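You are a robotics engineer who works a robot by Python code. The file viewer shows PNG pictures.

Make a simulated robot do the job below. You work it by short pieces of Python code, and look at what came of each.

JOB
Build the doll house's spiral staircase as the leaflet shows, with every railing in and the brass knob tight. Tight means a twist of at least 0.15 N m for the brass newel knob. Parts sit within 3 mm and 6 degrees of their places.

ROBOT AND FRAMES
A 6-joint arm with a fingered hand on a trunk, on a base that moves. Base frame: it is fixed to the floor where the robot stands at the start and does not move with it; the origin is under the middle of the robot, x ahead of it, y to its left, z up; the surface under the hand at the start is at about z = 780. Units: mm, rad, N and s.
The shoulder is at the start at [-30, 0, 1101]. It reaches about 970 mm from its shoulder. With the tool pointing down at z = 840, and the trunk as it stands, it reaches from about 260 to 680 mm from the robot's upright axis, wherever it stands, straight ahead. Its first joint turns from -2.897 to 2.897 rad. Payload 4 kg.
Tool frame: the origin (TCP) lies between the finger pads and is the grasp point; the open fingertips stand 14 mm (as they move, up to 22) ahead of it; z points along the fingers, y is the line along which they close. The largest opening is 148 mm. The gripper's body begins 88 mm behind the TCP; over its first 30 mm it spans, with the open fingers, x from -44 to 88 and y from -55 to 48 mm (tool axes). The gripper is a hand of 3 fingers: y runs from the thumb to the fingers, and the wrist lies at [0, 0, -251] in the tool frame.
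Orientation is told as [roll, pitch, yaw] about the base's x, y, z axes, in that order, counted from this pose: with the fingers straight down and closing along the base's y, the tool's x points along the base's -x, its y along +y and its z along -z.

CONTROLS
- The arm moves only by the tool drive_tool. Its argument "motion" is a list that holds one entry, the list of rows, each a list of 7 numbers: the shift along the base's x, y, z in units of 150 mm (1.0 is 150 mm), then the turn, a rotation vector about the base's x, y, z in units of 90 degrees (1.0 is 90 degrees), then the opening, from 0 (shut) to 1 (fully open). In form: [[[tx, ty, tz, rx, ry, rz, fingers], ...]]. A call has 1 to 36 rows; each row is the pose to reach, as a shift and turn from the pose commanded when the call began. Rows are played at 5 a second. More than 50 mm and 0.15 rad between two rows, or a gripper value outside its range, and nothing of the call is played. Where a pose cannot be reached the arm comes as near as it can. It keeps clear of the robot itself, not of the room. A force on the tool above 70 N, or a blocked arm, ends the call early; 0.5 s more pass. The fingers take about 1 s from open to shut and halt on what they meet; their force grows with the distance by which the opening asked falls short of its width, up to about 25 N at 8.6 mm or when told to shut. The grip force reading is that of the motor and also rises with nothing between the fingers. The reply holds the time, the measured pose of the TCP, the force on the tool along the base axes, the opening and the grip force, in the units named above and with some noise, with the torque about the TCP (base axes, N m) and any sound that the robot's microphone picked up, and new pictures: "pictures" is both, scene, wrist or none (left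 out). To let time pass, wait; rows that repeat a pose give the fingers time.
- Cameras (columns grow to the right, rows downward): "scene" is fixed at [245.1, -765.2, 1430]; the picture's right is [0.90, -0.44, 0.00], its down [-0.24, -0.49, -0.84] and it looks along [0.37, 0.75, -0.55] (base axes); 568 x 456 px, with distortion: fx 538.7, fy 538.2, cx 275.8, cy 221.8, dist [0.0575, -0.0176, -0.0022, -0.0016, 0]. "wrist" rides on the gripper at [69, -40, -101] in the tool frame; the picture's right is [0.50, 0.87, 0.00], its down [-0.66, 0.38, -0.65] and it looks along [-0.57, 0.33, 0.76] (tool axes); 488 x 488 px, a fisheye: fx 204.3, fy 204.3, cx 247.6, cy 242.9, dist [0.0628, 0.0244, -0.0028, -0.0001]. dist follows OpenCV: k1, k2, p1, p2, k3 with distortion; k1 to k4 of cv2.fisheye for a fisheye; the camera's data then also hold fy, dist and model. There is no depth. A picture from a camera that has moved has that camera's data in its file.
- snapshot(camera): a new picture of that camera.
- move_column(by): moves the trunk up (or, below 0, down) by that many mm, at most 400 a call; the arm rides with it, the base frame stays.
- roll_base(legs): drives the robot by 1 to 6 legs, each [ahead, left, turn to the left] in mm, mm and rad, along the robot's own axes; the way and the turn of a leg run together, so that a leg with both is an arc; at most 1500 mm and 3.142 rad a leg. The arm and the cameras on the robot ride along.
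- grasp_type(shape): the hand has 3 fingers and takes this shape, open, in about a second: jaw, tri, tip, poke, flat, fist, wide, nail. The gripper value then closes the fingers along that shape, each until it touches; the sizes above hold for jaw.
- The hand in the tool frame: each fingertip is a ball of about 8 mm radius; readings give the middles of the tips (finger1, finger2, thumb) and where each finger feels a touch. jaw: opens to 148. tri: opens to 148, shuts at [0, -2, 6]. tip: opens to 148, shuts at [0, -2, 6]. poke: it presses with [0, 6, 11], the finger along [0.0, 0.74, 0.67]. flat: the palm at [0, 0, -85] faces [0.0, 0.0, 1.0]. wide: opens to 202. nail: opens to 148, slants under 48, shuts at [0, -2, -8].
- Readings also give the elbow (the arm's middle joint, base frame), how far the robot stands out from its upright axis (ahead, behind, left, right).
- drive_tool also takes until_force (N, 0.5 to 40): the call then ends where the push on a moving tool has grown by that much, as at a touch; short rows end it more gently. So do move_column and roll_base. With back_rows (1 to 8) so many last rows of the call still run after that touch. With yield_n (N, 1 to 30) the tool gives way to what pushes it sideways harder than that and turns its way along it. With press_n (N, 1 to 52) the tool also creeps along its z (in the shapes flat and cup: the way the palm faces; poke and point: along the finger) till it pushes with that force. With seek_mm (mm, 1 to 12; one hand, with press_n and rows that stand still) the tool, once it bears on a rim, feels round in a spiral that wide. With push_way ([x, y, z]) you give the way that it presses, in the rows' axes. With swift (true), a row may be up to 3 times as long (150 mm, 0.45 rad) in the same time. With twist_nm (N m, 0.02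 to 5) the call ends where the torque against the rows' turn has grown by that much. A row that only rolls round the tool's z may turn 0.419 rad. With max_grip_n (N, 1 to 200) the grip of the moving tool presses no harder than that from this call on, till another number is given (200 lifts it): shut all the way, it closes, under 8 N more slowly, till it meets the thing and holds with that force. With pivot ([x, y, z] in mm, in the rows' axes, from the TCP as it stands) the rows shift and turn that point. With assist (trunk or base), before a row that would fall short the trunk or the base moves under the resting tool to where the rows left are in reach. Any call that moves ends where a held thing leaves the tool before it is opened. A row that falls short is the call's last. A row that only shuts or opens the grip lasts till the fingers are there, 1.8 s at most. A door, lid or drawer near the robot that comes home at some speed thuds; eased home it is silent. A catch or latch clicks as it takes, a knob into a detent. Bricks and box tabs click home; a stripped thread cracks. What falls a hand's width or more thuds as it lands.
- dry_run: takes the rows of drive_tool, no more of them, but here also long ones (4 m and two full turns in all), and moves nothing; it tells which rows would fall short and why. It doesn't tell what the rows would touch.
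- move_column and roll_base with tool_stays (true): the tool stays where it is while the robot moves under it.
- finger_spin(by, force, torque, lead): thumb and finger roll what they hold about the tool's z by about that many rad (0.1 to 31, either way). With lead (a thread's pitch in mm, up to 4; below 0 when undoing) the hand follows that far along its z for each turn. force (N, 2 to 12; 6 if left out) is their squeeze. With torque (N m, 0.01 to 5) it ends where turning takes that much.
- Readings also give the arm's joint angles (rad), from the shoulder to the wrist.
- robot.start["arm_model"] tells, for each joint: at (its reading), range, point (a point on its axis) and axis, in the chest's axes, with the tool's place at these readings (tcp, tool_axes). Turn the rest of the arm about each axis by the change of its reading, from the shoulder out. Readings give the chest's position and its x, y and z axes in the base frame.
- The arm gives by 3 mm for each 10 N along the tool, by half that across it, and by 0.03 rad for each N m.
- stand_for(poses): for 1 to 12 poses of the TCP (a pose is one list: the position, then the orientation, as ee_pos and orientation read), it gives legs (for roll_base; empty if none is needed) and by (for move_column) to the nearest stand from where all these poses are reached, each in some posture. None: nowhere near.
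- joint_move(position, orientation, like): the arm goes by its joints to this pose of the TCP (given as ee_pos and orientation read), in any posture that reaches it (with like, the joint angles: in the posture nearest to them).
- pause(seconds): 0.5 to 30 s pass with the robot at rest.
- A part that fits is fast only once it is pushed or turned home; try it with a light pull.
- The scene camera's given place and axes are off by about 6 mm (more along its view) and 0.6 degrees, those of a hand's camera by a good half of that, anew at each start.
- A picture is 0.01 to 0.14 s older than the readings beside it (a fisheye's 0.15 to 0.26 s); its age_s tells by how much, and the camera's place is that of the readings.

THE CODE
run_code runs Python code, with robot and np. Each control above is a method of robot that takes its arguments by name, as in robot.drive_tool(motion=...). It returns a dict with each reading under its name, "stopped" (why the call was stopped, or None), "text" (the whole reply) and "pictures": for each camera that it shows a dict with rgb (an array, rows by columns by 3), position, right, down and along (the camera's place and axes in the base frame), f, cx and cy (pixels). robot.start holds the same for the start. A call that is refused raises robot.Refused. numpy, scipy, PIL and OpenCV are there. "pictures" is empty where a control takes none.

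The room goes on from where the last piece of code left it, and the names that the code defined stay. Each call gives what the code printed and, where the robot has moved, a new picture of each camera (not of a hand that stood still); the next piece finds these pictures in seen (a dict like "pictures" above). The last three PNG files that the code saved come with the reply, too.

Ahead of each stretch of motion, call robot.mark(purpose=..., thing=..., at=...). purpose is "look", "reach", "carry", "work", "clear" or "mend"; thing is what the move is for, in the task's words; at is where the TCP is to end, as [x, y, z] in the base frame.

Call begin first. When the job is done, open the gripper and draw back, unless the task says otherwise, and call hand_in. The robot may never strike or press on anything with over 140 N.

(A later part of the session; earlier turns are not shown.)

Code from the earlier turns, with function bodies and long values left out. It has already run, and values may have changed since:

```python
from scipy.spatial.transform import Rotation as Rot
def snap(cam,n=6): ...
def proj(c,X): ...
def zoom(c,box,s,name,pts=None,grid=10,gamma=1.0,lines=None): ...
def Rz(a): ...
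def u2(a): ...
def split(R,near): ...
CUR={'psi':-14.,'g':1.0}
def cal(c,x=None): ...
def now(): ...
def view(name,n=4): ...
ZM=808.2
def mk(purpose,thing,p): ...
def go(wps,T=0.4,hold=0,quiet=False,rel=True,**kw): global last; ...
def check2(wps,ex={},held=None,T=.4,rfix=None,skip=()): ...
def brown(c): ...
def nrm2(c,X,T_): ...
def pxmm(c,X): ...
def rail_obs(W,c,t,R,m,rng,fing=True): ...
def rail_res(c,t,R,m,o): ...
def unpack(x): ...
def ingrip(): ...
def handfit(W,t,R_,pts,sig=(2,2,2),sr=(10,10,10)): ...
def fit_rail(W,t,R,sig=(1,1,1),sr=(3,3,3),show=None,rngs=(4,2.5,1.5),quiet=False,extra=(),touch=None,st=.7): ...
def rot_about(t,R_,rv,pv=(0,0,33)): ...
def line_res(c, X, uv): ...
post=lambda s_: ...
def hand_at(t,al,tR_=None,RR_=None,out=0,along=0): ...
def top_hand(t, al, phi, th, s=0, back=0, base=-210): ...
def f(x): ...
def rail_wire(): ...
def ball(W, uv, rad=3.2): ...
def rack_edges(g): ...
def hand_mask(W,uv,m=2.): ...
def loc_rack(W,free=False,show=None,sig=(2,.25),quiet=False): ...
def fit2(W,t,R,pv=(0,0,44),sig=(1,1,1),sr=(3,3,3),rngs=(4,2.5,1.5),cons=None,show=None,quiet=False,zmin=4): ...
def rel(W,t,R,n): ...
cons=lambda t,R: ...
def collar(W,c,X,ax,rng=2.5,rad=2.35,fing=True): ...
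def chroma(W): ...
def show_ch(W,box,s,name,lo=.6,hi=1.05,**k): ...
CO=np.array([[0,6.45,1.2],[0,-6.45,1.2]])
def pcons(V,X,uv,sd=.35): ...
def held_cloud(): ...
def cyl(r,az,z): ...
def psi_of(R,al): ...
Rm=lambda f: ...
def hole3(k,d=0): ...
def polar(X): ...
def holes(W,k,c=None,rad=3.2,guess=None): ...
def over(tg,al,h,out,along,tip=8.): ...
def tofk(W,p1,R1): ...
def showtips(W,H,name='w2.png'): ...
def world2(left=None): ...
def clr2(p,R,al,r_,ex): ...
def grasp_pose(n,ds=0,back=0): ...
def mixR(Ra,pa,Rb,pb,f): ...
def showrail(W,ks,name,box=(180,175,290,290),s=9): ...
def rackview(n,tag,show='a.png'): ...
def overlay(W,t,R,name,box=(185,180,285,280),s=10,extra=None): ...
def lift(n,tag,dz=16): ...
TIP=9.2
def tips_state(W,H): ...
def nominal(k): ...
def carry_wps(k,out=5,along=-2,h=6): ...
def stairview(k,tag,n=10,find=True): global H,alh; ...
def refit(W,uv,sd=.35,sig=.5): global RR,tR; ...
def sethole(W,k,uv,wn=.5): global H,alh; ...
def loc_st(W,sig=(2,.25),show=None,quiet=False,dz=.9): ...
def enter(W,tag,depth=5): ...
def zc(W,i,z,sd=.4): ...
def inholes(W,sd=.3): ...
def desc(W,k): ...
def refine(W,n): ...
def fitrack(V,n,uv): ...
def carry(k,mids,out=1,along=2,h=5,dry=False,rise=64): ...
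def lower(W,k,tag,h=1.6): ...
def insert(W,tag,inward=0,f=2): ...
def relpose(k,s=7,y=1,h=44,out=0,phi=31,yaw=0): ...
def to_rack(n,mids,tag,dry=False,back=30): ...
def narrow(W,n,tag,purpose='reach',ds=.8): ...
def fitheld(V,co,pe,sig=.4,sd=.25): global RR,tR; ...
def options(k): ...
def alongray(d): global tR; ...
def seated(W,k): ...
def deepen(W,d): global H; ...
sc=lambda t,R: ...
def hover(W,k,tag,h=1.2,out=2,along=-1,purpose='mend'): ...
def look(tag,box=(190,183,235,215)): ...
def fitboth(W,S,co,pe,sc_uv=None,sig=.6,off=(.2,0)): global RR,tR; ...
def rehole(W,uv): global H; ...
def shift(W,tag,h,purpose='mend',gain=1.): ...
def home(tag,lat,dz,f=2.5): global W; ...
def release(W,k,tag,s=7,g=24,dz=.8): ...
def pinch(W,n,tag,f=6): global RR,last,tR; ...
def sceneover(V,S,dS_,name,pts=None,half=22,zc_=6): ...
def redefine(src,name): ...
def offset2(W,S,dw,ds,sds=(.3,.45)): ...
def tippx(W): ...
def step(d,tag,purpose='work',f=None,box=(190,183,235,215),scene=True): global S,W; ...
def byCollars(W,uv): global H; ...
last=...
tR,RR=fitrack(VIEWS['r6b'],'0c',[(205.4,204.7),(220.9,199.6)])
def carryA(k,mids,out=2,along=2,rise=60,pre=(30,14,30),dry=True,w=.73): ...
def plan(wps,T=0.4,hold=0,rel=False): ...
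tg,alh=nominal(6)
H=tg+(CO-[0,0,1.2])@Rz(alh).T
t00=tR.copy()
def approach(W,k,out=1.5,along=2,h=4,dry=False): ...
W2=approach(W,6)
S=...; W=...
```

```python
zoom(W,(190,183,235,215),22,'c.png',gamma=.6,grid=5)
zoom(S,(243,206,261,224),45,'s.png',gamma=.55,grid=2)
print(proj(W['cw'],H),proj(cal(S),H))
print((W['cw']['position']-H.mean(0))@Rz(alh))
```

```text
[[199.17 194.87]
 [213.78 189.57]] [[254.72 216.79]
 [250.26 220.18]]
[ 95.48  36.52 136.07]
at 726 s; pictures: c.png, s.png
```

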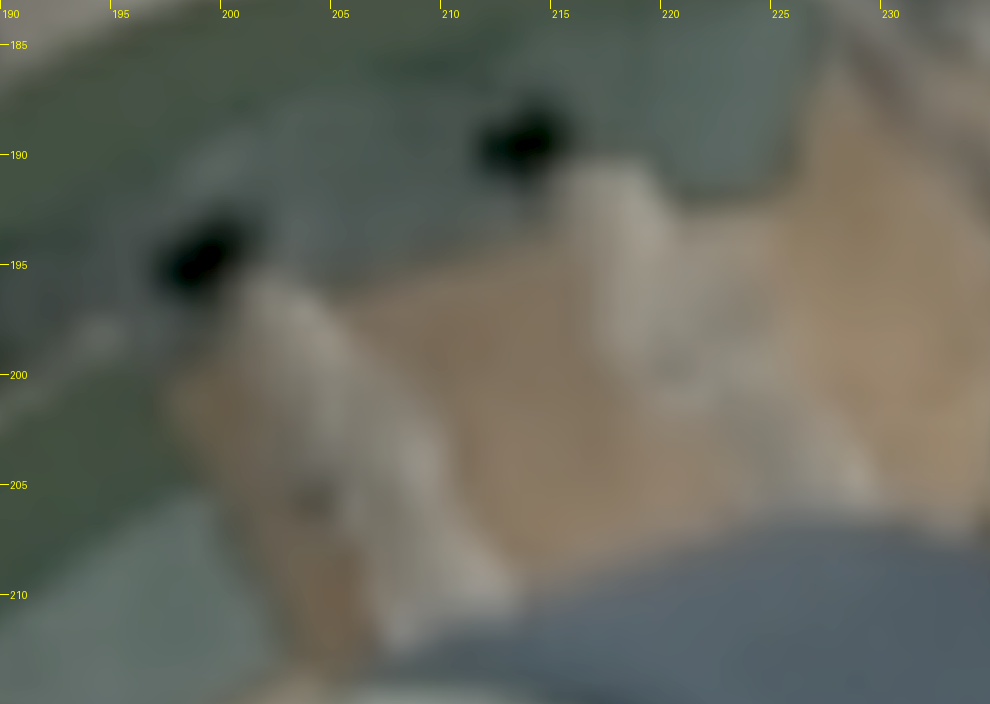

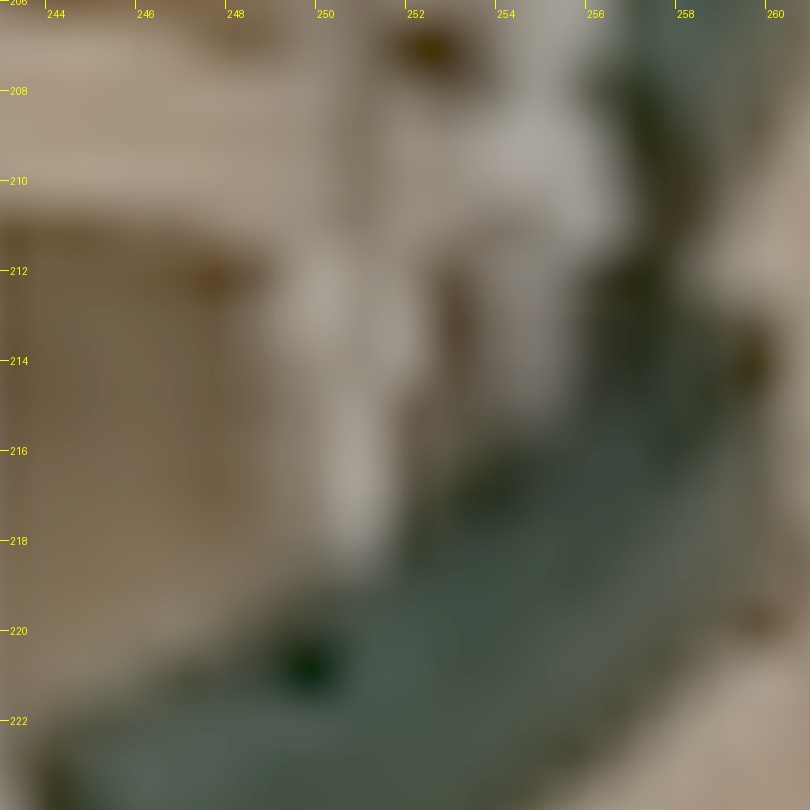

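```python
rehole(W,[(199.5,195.0),(214.0,189.7)])
fitboth(W,S,[(206.2,203.3),(222.0,197.8)],[(202.9,197.9),(217.9,192.5)],sig=.8);print(tippx(W));ingrip()
x=offset2(W,S,tippx(W),(.85,-1.9))
print(proj(cal(S),W['pw']+(tR+np.array([[0,6.45,-TIP],[0,-6.45,-TIP]])@RR.T)@W['Rw'].T),proj(cal(S),H))
overlay(W,tR,RR,'b.png')
```

```text
fit d [ 0.37 -0.42  0.31 -0.1   0.38 -0.36] sd [0.66 0.21 0.5  0.16 0.46 1.31] foot sd [0.41 0.21 0.5 ] n 13 [False  True] 0 cost 32.9 w 1.85
  tips-holes (out,along,up) [[0.2, -1.17, 3.67], [-0.39, -1.09, 4.19]] lean out 1.8 along 2.2
[3.07 1.97]
  tips [[9.6, -9.2, 46.2], [-3.6, -2.2, 44.8], [9.2, 3.8, 40.1]] touch [[5.9, -5.5, 44.8], [0.9, -2.8, 43.6], [6.4, 0.1, 41.4]]
  foot [546.06 -51.14 946.65] yaw 297.1 lean out 1.8 along 2.5
  offset [ 1.63 -0.5   6.21] sd [0.45 0.23 0.64] chi2 [4.31]
[[254.2  215.35]
 [249.45 218.35]] [[254.55 216.81]
 [250.09 220.2 ]]
at 726 s; pictures: b.png
```

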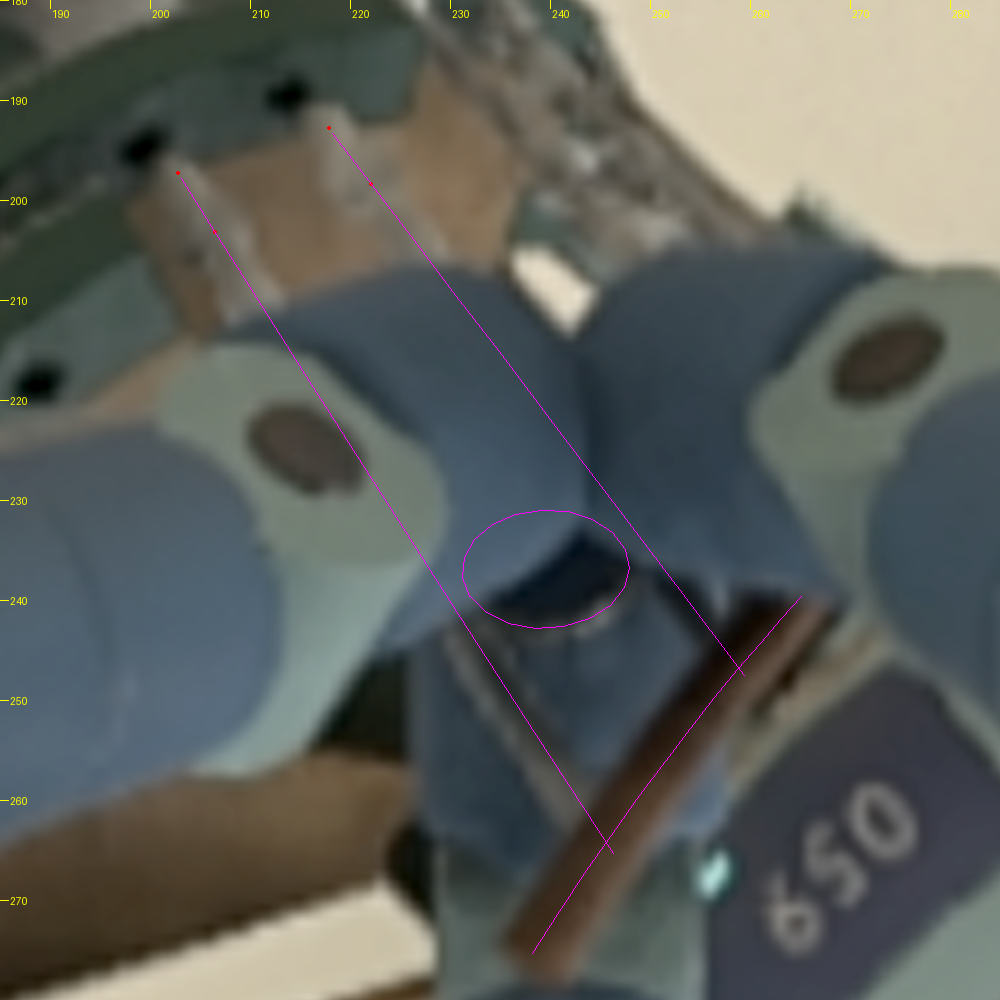

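```python
def mv(d,tag,rot=(0,0,0),purpose='carry',f=None,v=8,box=(190,183,235,215),scene=True):
    global W,S
    p,R=now();B=Rz(alh);Q=Rot.from_rotvec(B@np.radians(rot)).as_matrix();c=p+R@(tR+RR@[0,0,-TIP]);q=c+Q@(p-c)+B@np.array(d,float);mk(purpose,'railing',q)
    kw=dict(until_force=f) if f else {}
    go([dict(p=q,R=Q@R,psi=CUR['psi'],v=v,w=.15)],hold=1,quiet=True,**kw);W=view(tag,10);loc_st(W);tips_state(W,H);print(last['touch'],last['grip_width'],last['force'],tippx(W))
    overlay(W,tR,RR,'c.png',box=box,s=22,extra=proj(W['cw'],H))
    if scene: S=snap('scene',16);sceneover(W,S,np.zeros(3),'s.png',H,half=9)
mv([.6,1.25,-2.9],'k6b',rot=(0,0,1.6))
```

```text
at [552.08 -57.91 991.56] psi -272.8 miss [-0.96 -0.91 -0.33] fk-cmd [ 0.1  -0.34  0.8 ] rows 6
  stair fix: tcp [555.53 -59.61 992.31] minus fk [ 3.45 -1.7   0.75] rot [-0.23  0.07  0.19] n [36 36 12  0] rms 0.11
  tips-holes (out,along,up) [[1.44, -1.27, 0.5], [1.19, -1.2, 1.03]] lean out 1.8 along 2.3
[[2.4, 2.6, 6.3], [-2.5, 2.1, 6.2], [-1.0, -3.0, 6.1]] 0.4 [0.3, 0.3, 0.2] [ 1.55 -1.34]
at 728 s; pictures: scene, wrist, c.png, s.png
```

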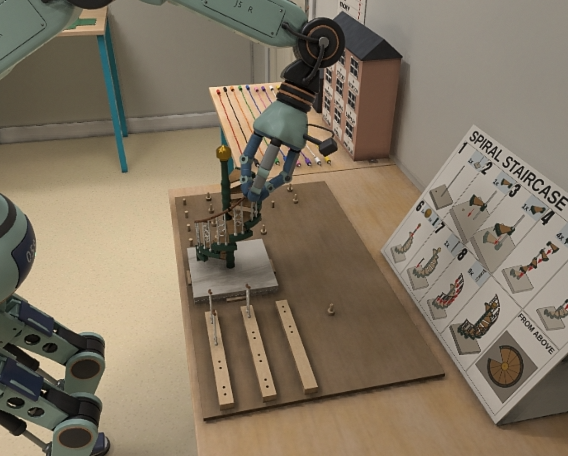

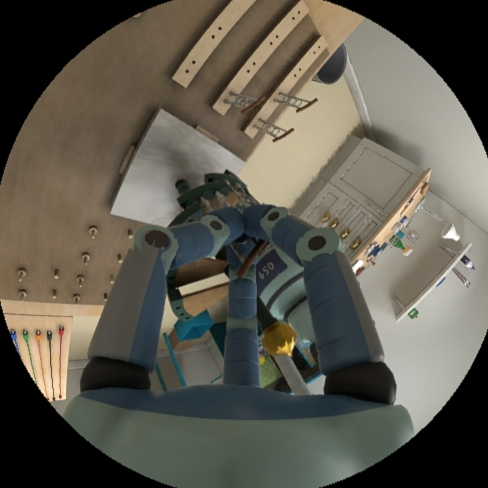

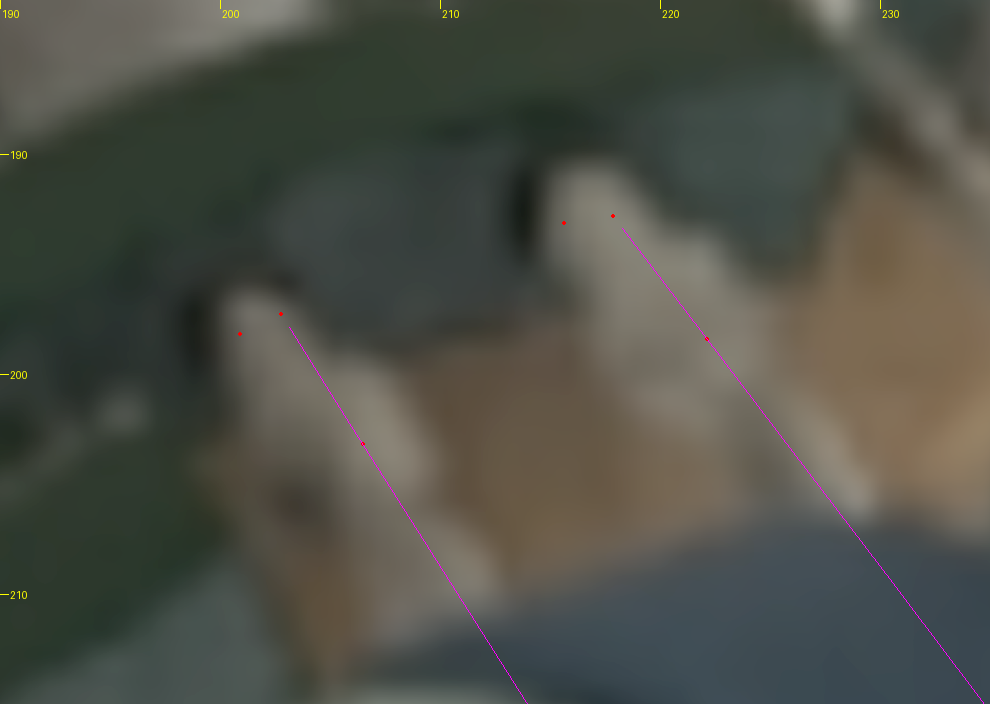

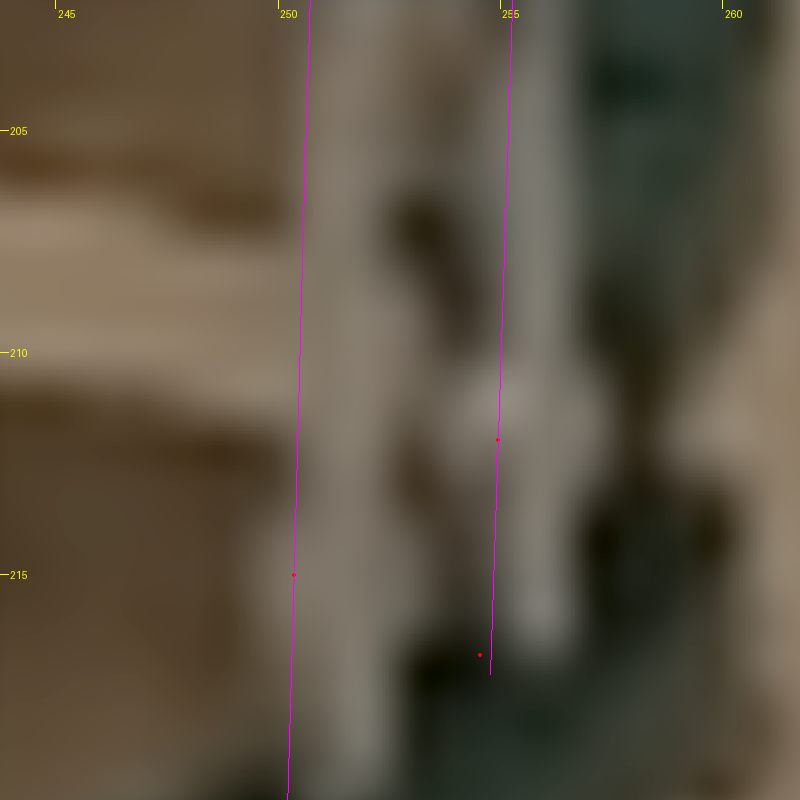

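```python
zoom(S,(243,206,261,224),45,'s.png',gamma=.55,grid=2);zoom(W,(190,183,235,215),22,'c.png',gamma=.6,grid=5)
x=offset2(W,S,(.7,-1.15),(1.75,-.3))
```

```text
offset [3.09 0.15 2.9 ] sd [0.45 0.24 0.62] chi2 [3.]
at 728 s; pictures: s.png, c.png
```

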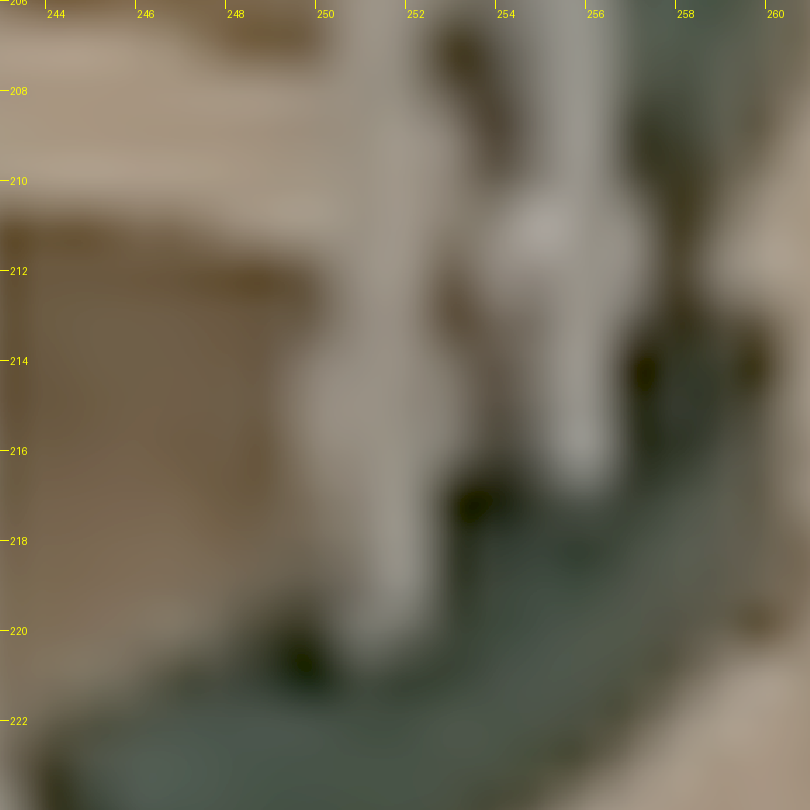

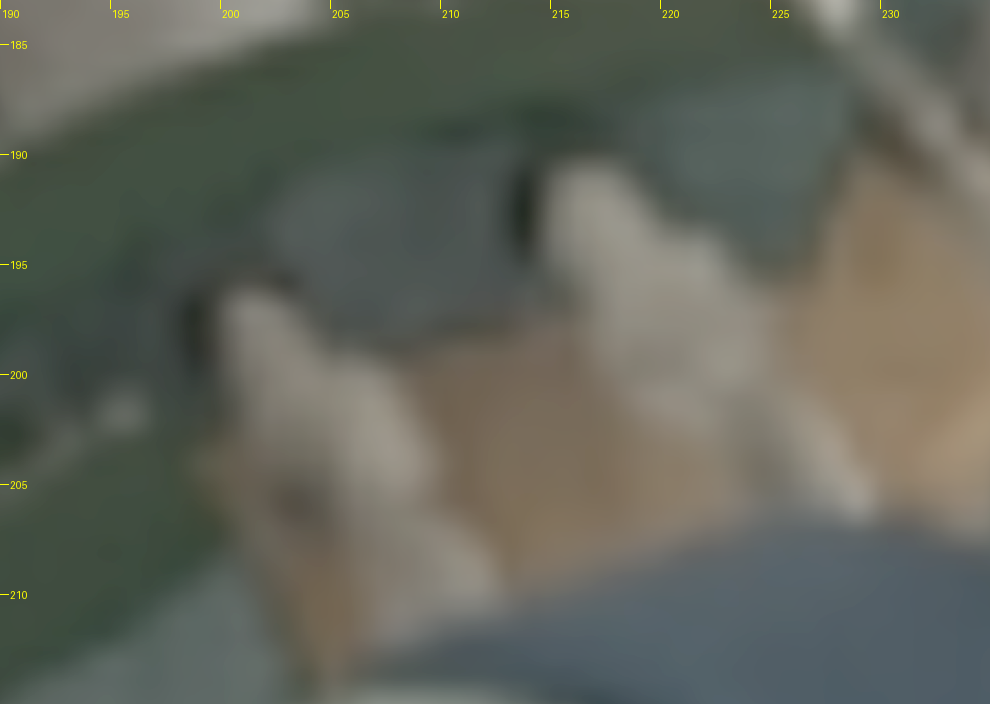

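```python
fitboth(W,S,[(205.7,203.3),(221.3,197.7)],[(202.0,198.0),(216.9,192.3)],sig=.6)
V=W;alongray(1.5);e=tips_state(W,H).mean(0);deepen(W,(2.7-e[2])/.8);tips_state(W,H)
mv([-2.2,.25,-1.7],'k6c')
```

```text
fit d [-0.03  0.23  0.19  0.54 -0.46 -1.54] sd [0.47 0.17 0.36 0.16 0.41 1.23] foot sd [0.36 0.18 0.36] n 14 [False  True] 1 cost 38.8 w 1.8
  tips-holes (out,along,up) [[2.03, -0.55, 0.7], [1.43, -0.48, 1.12]] lean out 1.3 along 1.8
  tips-holes (out,along,up) [[2.92, -0.18, 1.86], [2.31, -0.11, 2.28]] lean out 1.3 along 1.8
  tips-holes (out,along,up) [[3.37, -0.03, 2.48], [2.76, 0.1, 2.89]] lean out 1.4 along 1.8
  at [551.98 -56.47 988.41] psi -272.8 miss [ 0.79 -0.59 -1.46] fk-cmd [ 0.89 -0.93 -0.66] rows 5
  stair fix: tcp [555.16 -57.93 989.37] minus fk [ 3.18 -1.46  0.96] rot [-0.15  0.02  0.25] n [36 36 11  0] rms 0.12
  tips-holes (out,along,up) [[1.68, 0.56, -0.44], [1.07, 0.69, -0.05]] lean out 1.4 along 1.7
[[2.0, 1.9, 6.3], [-2.6, 1.0, 6.4], None] 0.9 [1.3, 0.2, -0.2] [-1.06 -1.31]
at 729 s; pictures: scene, wrist, c.png, s.png
```

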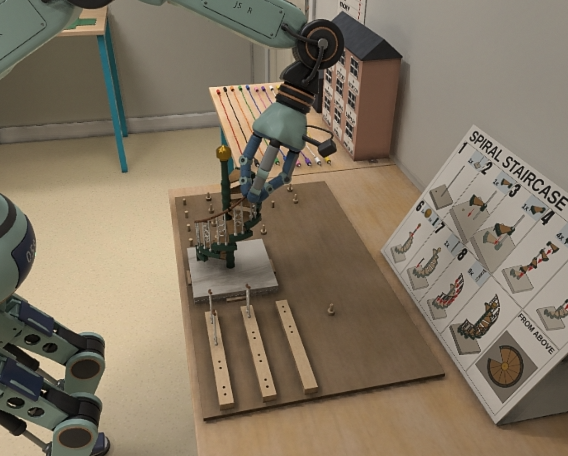

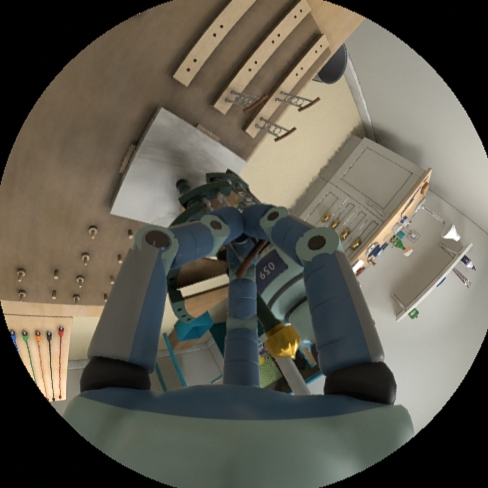

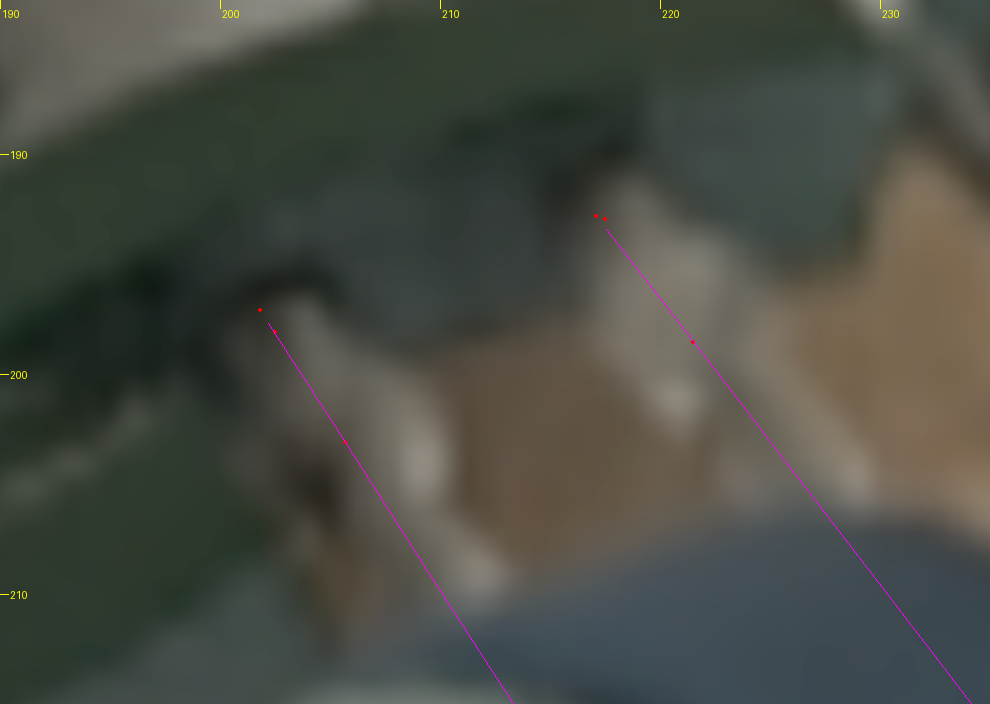

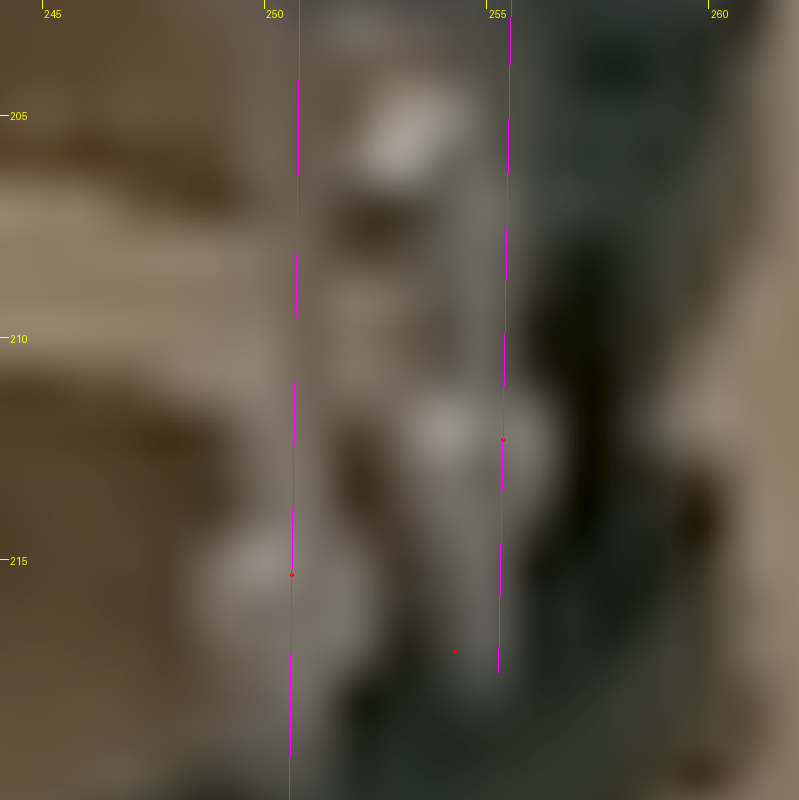

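```python
zoom(S,(243,206,261,224),45,'s.png',gamma=.55,grid=2);zoom(W,(190,183,235,215),22,'c.png',gamma=.55,grid=5);overlay(W,tR,RR,'b.png')
```

```text
at 729 s; pictures: s.png, c.png, b.png
```

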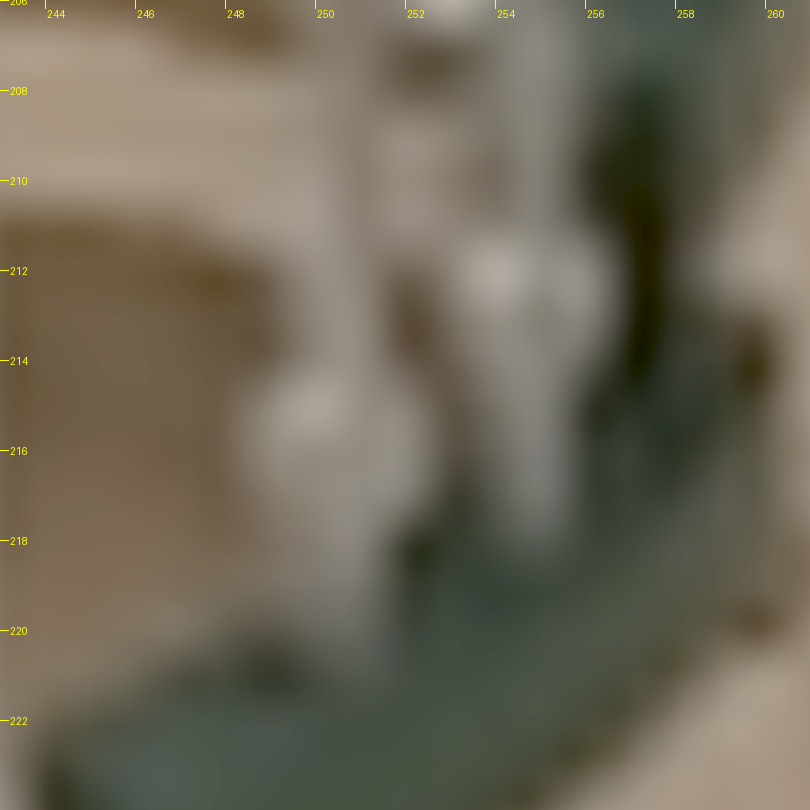

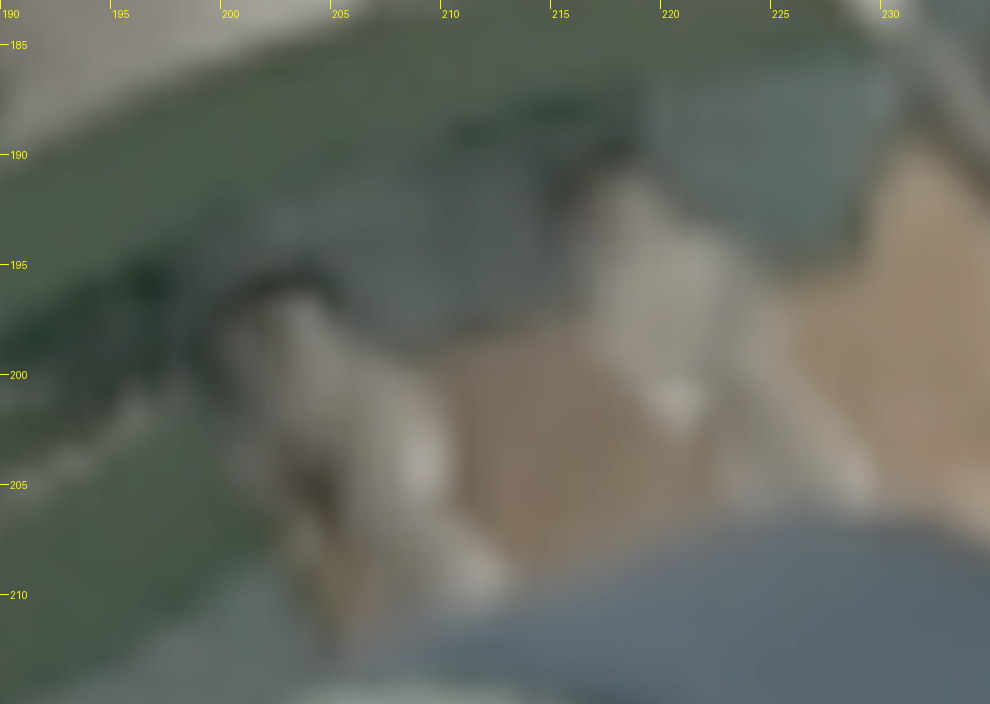

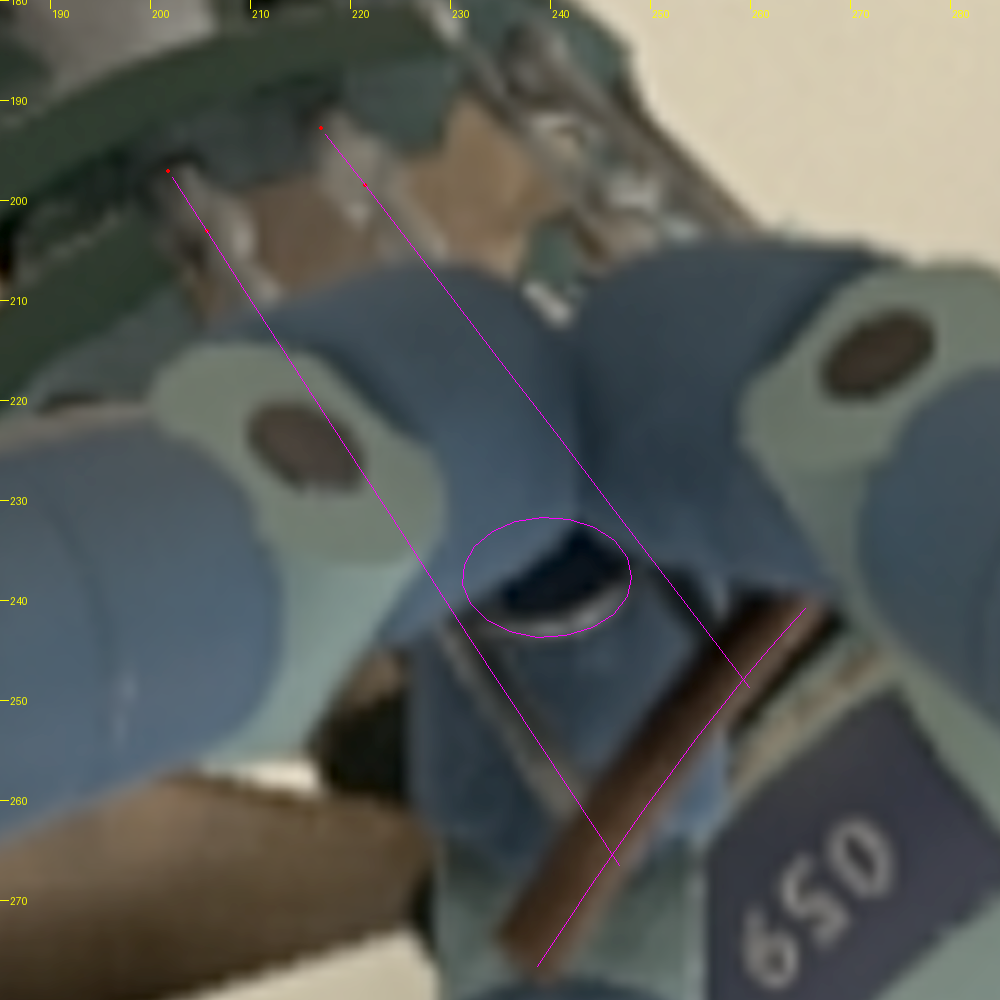

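```python
mv([-.3,-.1,-2.0],'k6d',purpose='work',f=2.2)
```

```text
at [551.66 -55.7  988.  ] psi -272.8 miss [-0.09  0.56  1.59] fk-cmd [ 0.81 -0.37  0.93] rows 5
  stair fix: tcp [554.79 -56.76 988.54] minus fk [ 3.13 -1.06  0.54] rot [-0.3   0.07  0.15] n [36 36 11  0] rms 0.12
  tips-holes (out,along,up) [[0.68, 0.78, -1.31], [0.07, 0.92, -0.9]] lean out 1.2 along 1.8
[[1.6, 2.9, 5.7], [-3.5, 1.3, 6.0], None] 0.0 [0.1, 1.2, -0.2] [-1.56 -0.74]
at 731 s; pictures: scene, wrist, c.png, s.png
```

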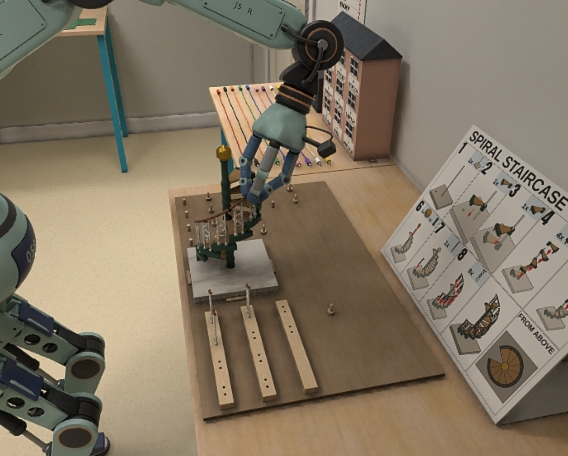

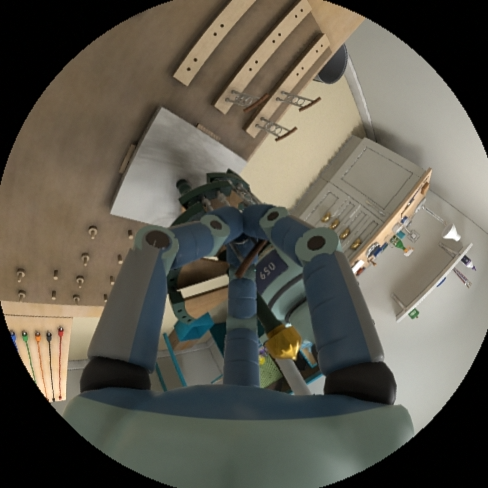

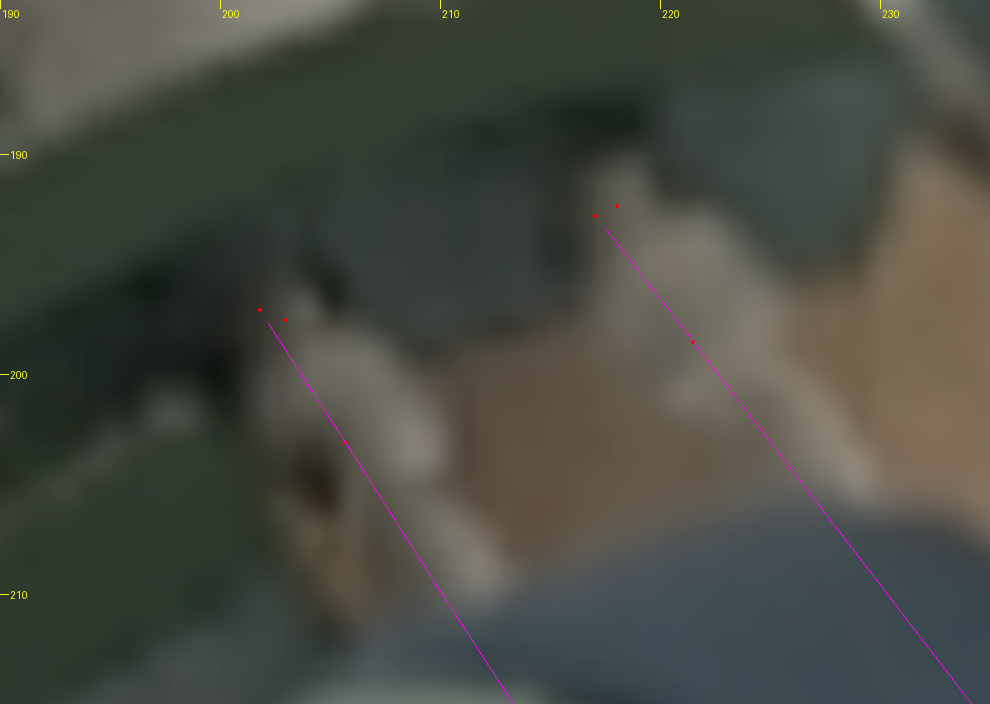

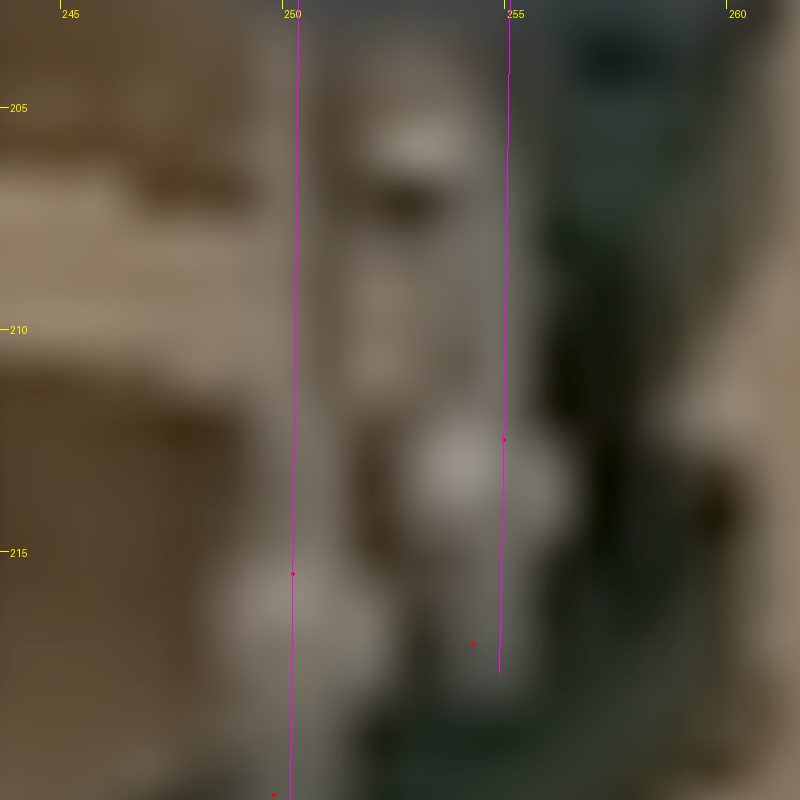

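```python
home('k6e',(0,-.4),6.8,f=2.2);S=snap('scene',16);sceneover(W,S,np.zeros(3),'s.png',H,half=12)
```

```text
t:732.9 | stopped:stopped in row 8: the force on the tool changed by as much as was asked; the commanded pose now lies on the row's line, as far along as the tool got | force:[-0.3, 0.3, 1.1] | torque:[-0.01, 0.02, -0.02] | grip_width:1.0 | gripper_force:6.0 | fingertips:[[7.5, 3.8, 6.4], [-7.7, 5.0, 6.1], [-0.8, -8.0, 5.2]] | joint angles:[0.229, 0.733, 0.0, 1.133, -0.311, 1.552, 2.789] {'touch': [[2.5, 2.5, 5.8], [-3.1, 2.5, 5.7], None], "joints allow a turn about the tool's z of": [0.175, -5.76], 'stopped in row 8': "the force on the tool changed by as much as was asked; the commanded pose now lies on the row's line, as far along as the tool got"}
  at [550.56 -55.43 981.34] psi -272.8 miss [-0.75  0.46  1.65] fk-cmd [0. 0. 0.] rows 9
  stair fix: tcp [554.33 -56.51 981.83] minus fk [ 3.77 -1.08  0.49] rot [-0.32  0.08  0.19] n [36 36  9  0] rms 0.13
  tips-holes (out,along,up) [[0.2, 0.51, -8.0], [-0.41, 0.64, -7.6]] lean out 1.2 along 1.8
at 733 s; pictures: scene, wrist, b.png, c.png, s.png
```

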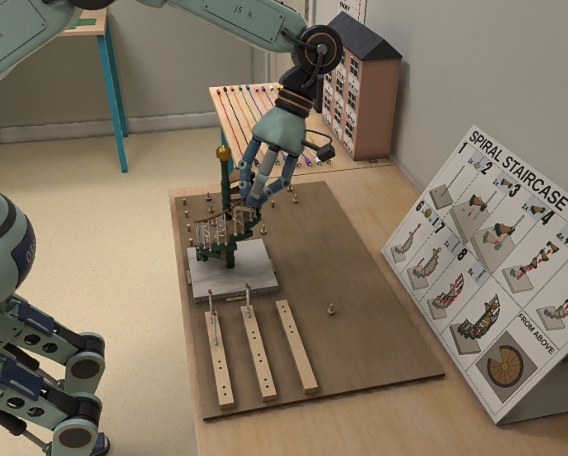

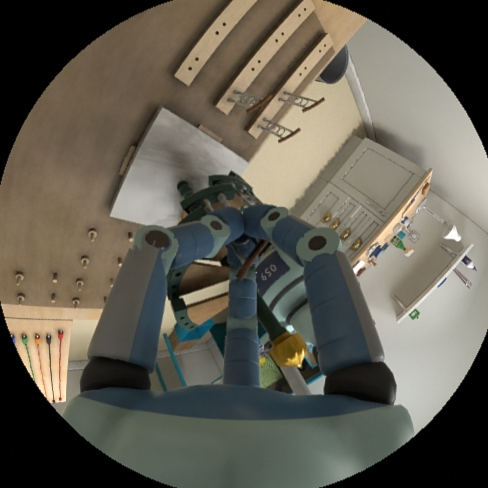

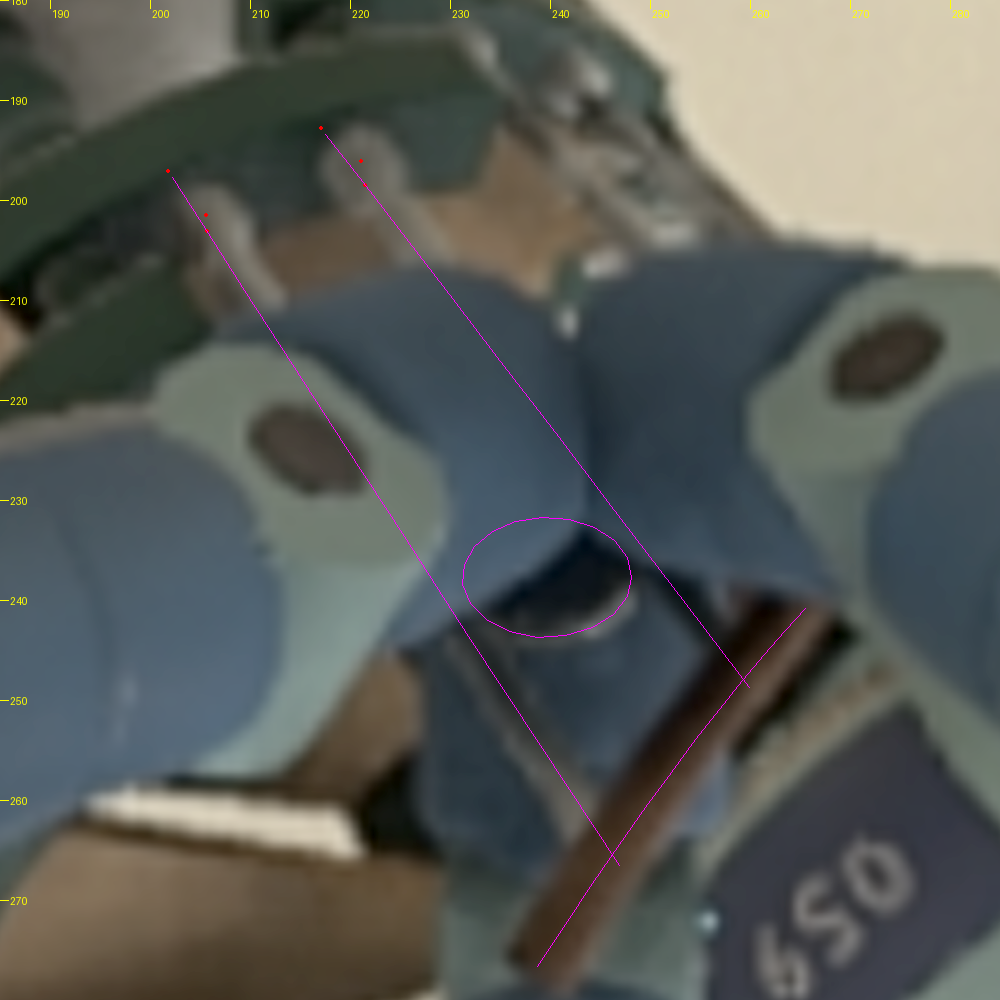

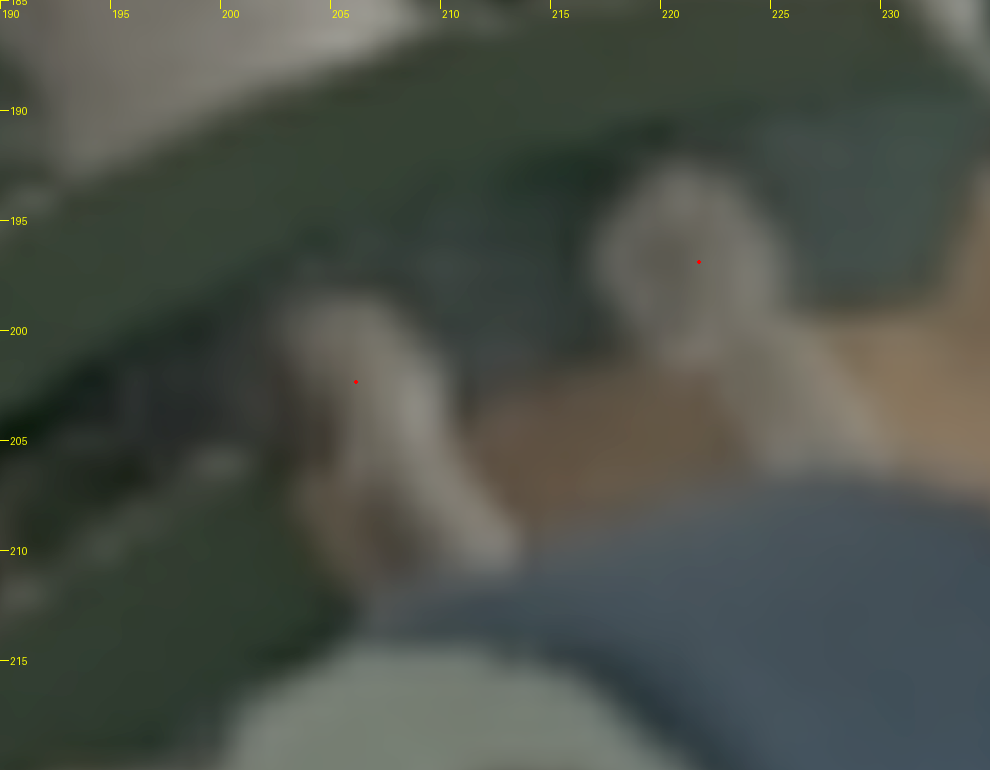

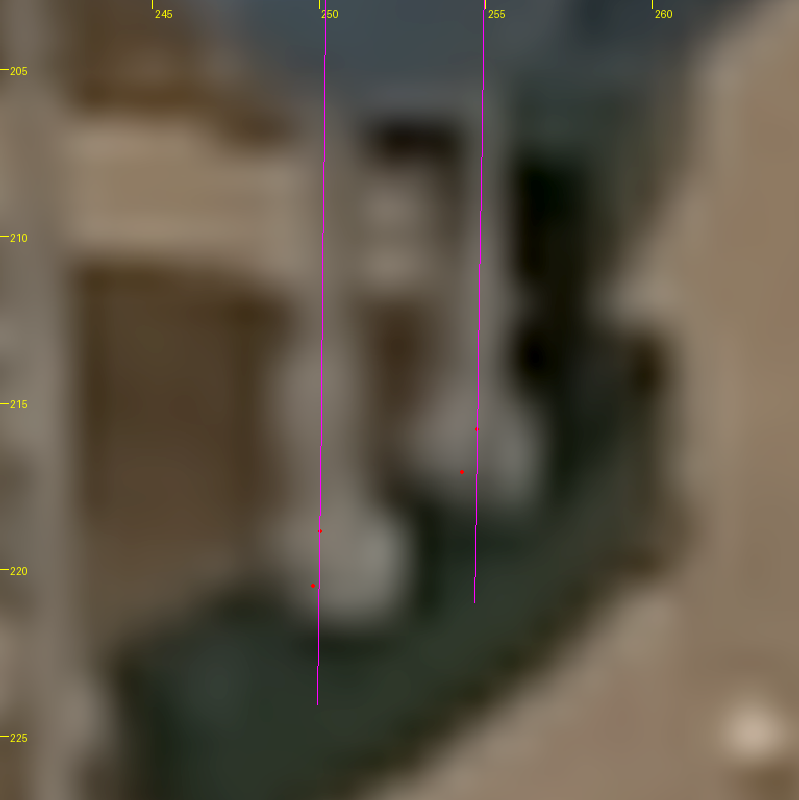

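```python
H=H+[0,0,ZM+18*7-H[:,2].mean()];byCollars(W,[(206.0,202.4),(221.3,196.8)]);seated(W,6);W=release(W,6,'k6f')
```

```text
seat shift [0.62 0.47 0.  ]
  pinch [ 5.51 -0.85 44.2 ] axis [ 8.   29.53] psi-al -212.71202248314006
[{'R6': (3.5, 19)}, {'R5': (7.6, 1), 'R6': (5.8, 1)}]
  at [552.01 -56.74 981.65] psi -272.8 miss [ 0.7  -0.01 -0.49] fk-cmd [ 0.7  -0.01 -0.49] rows 9
  stair fix: tcp [555.12 -58.02 982.1 ] minus fk [ 3.11 -1.28  0.45] rot [-0.37  0.04  0.17] n [36 36  6  0] rms 0.17
  pinch [ 7.21 -0.92 44.47] axis [ 7.95 29.56] psi-al -212.6750134689695
at 736 s; pictures: scene, wrist, a.png
```

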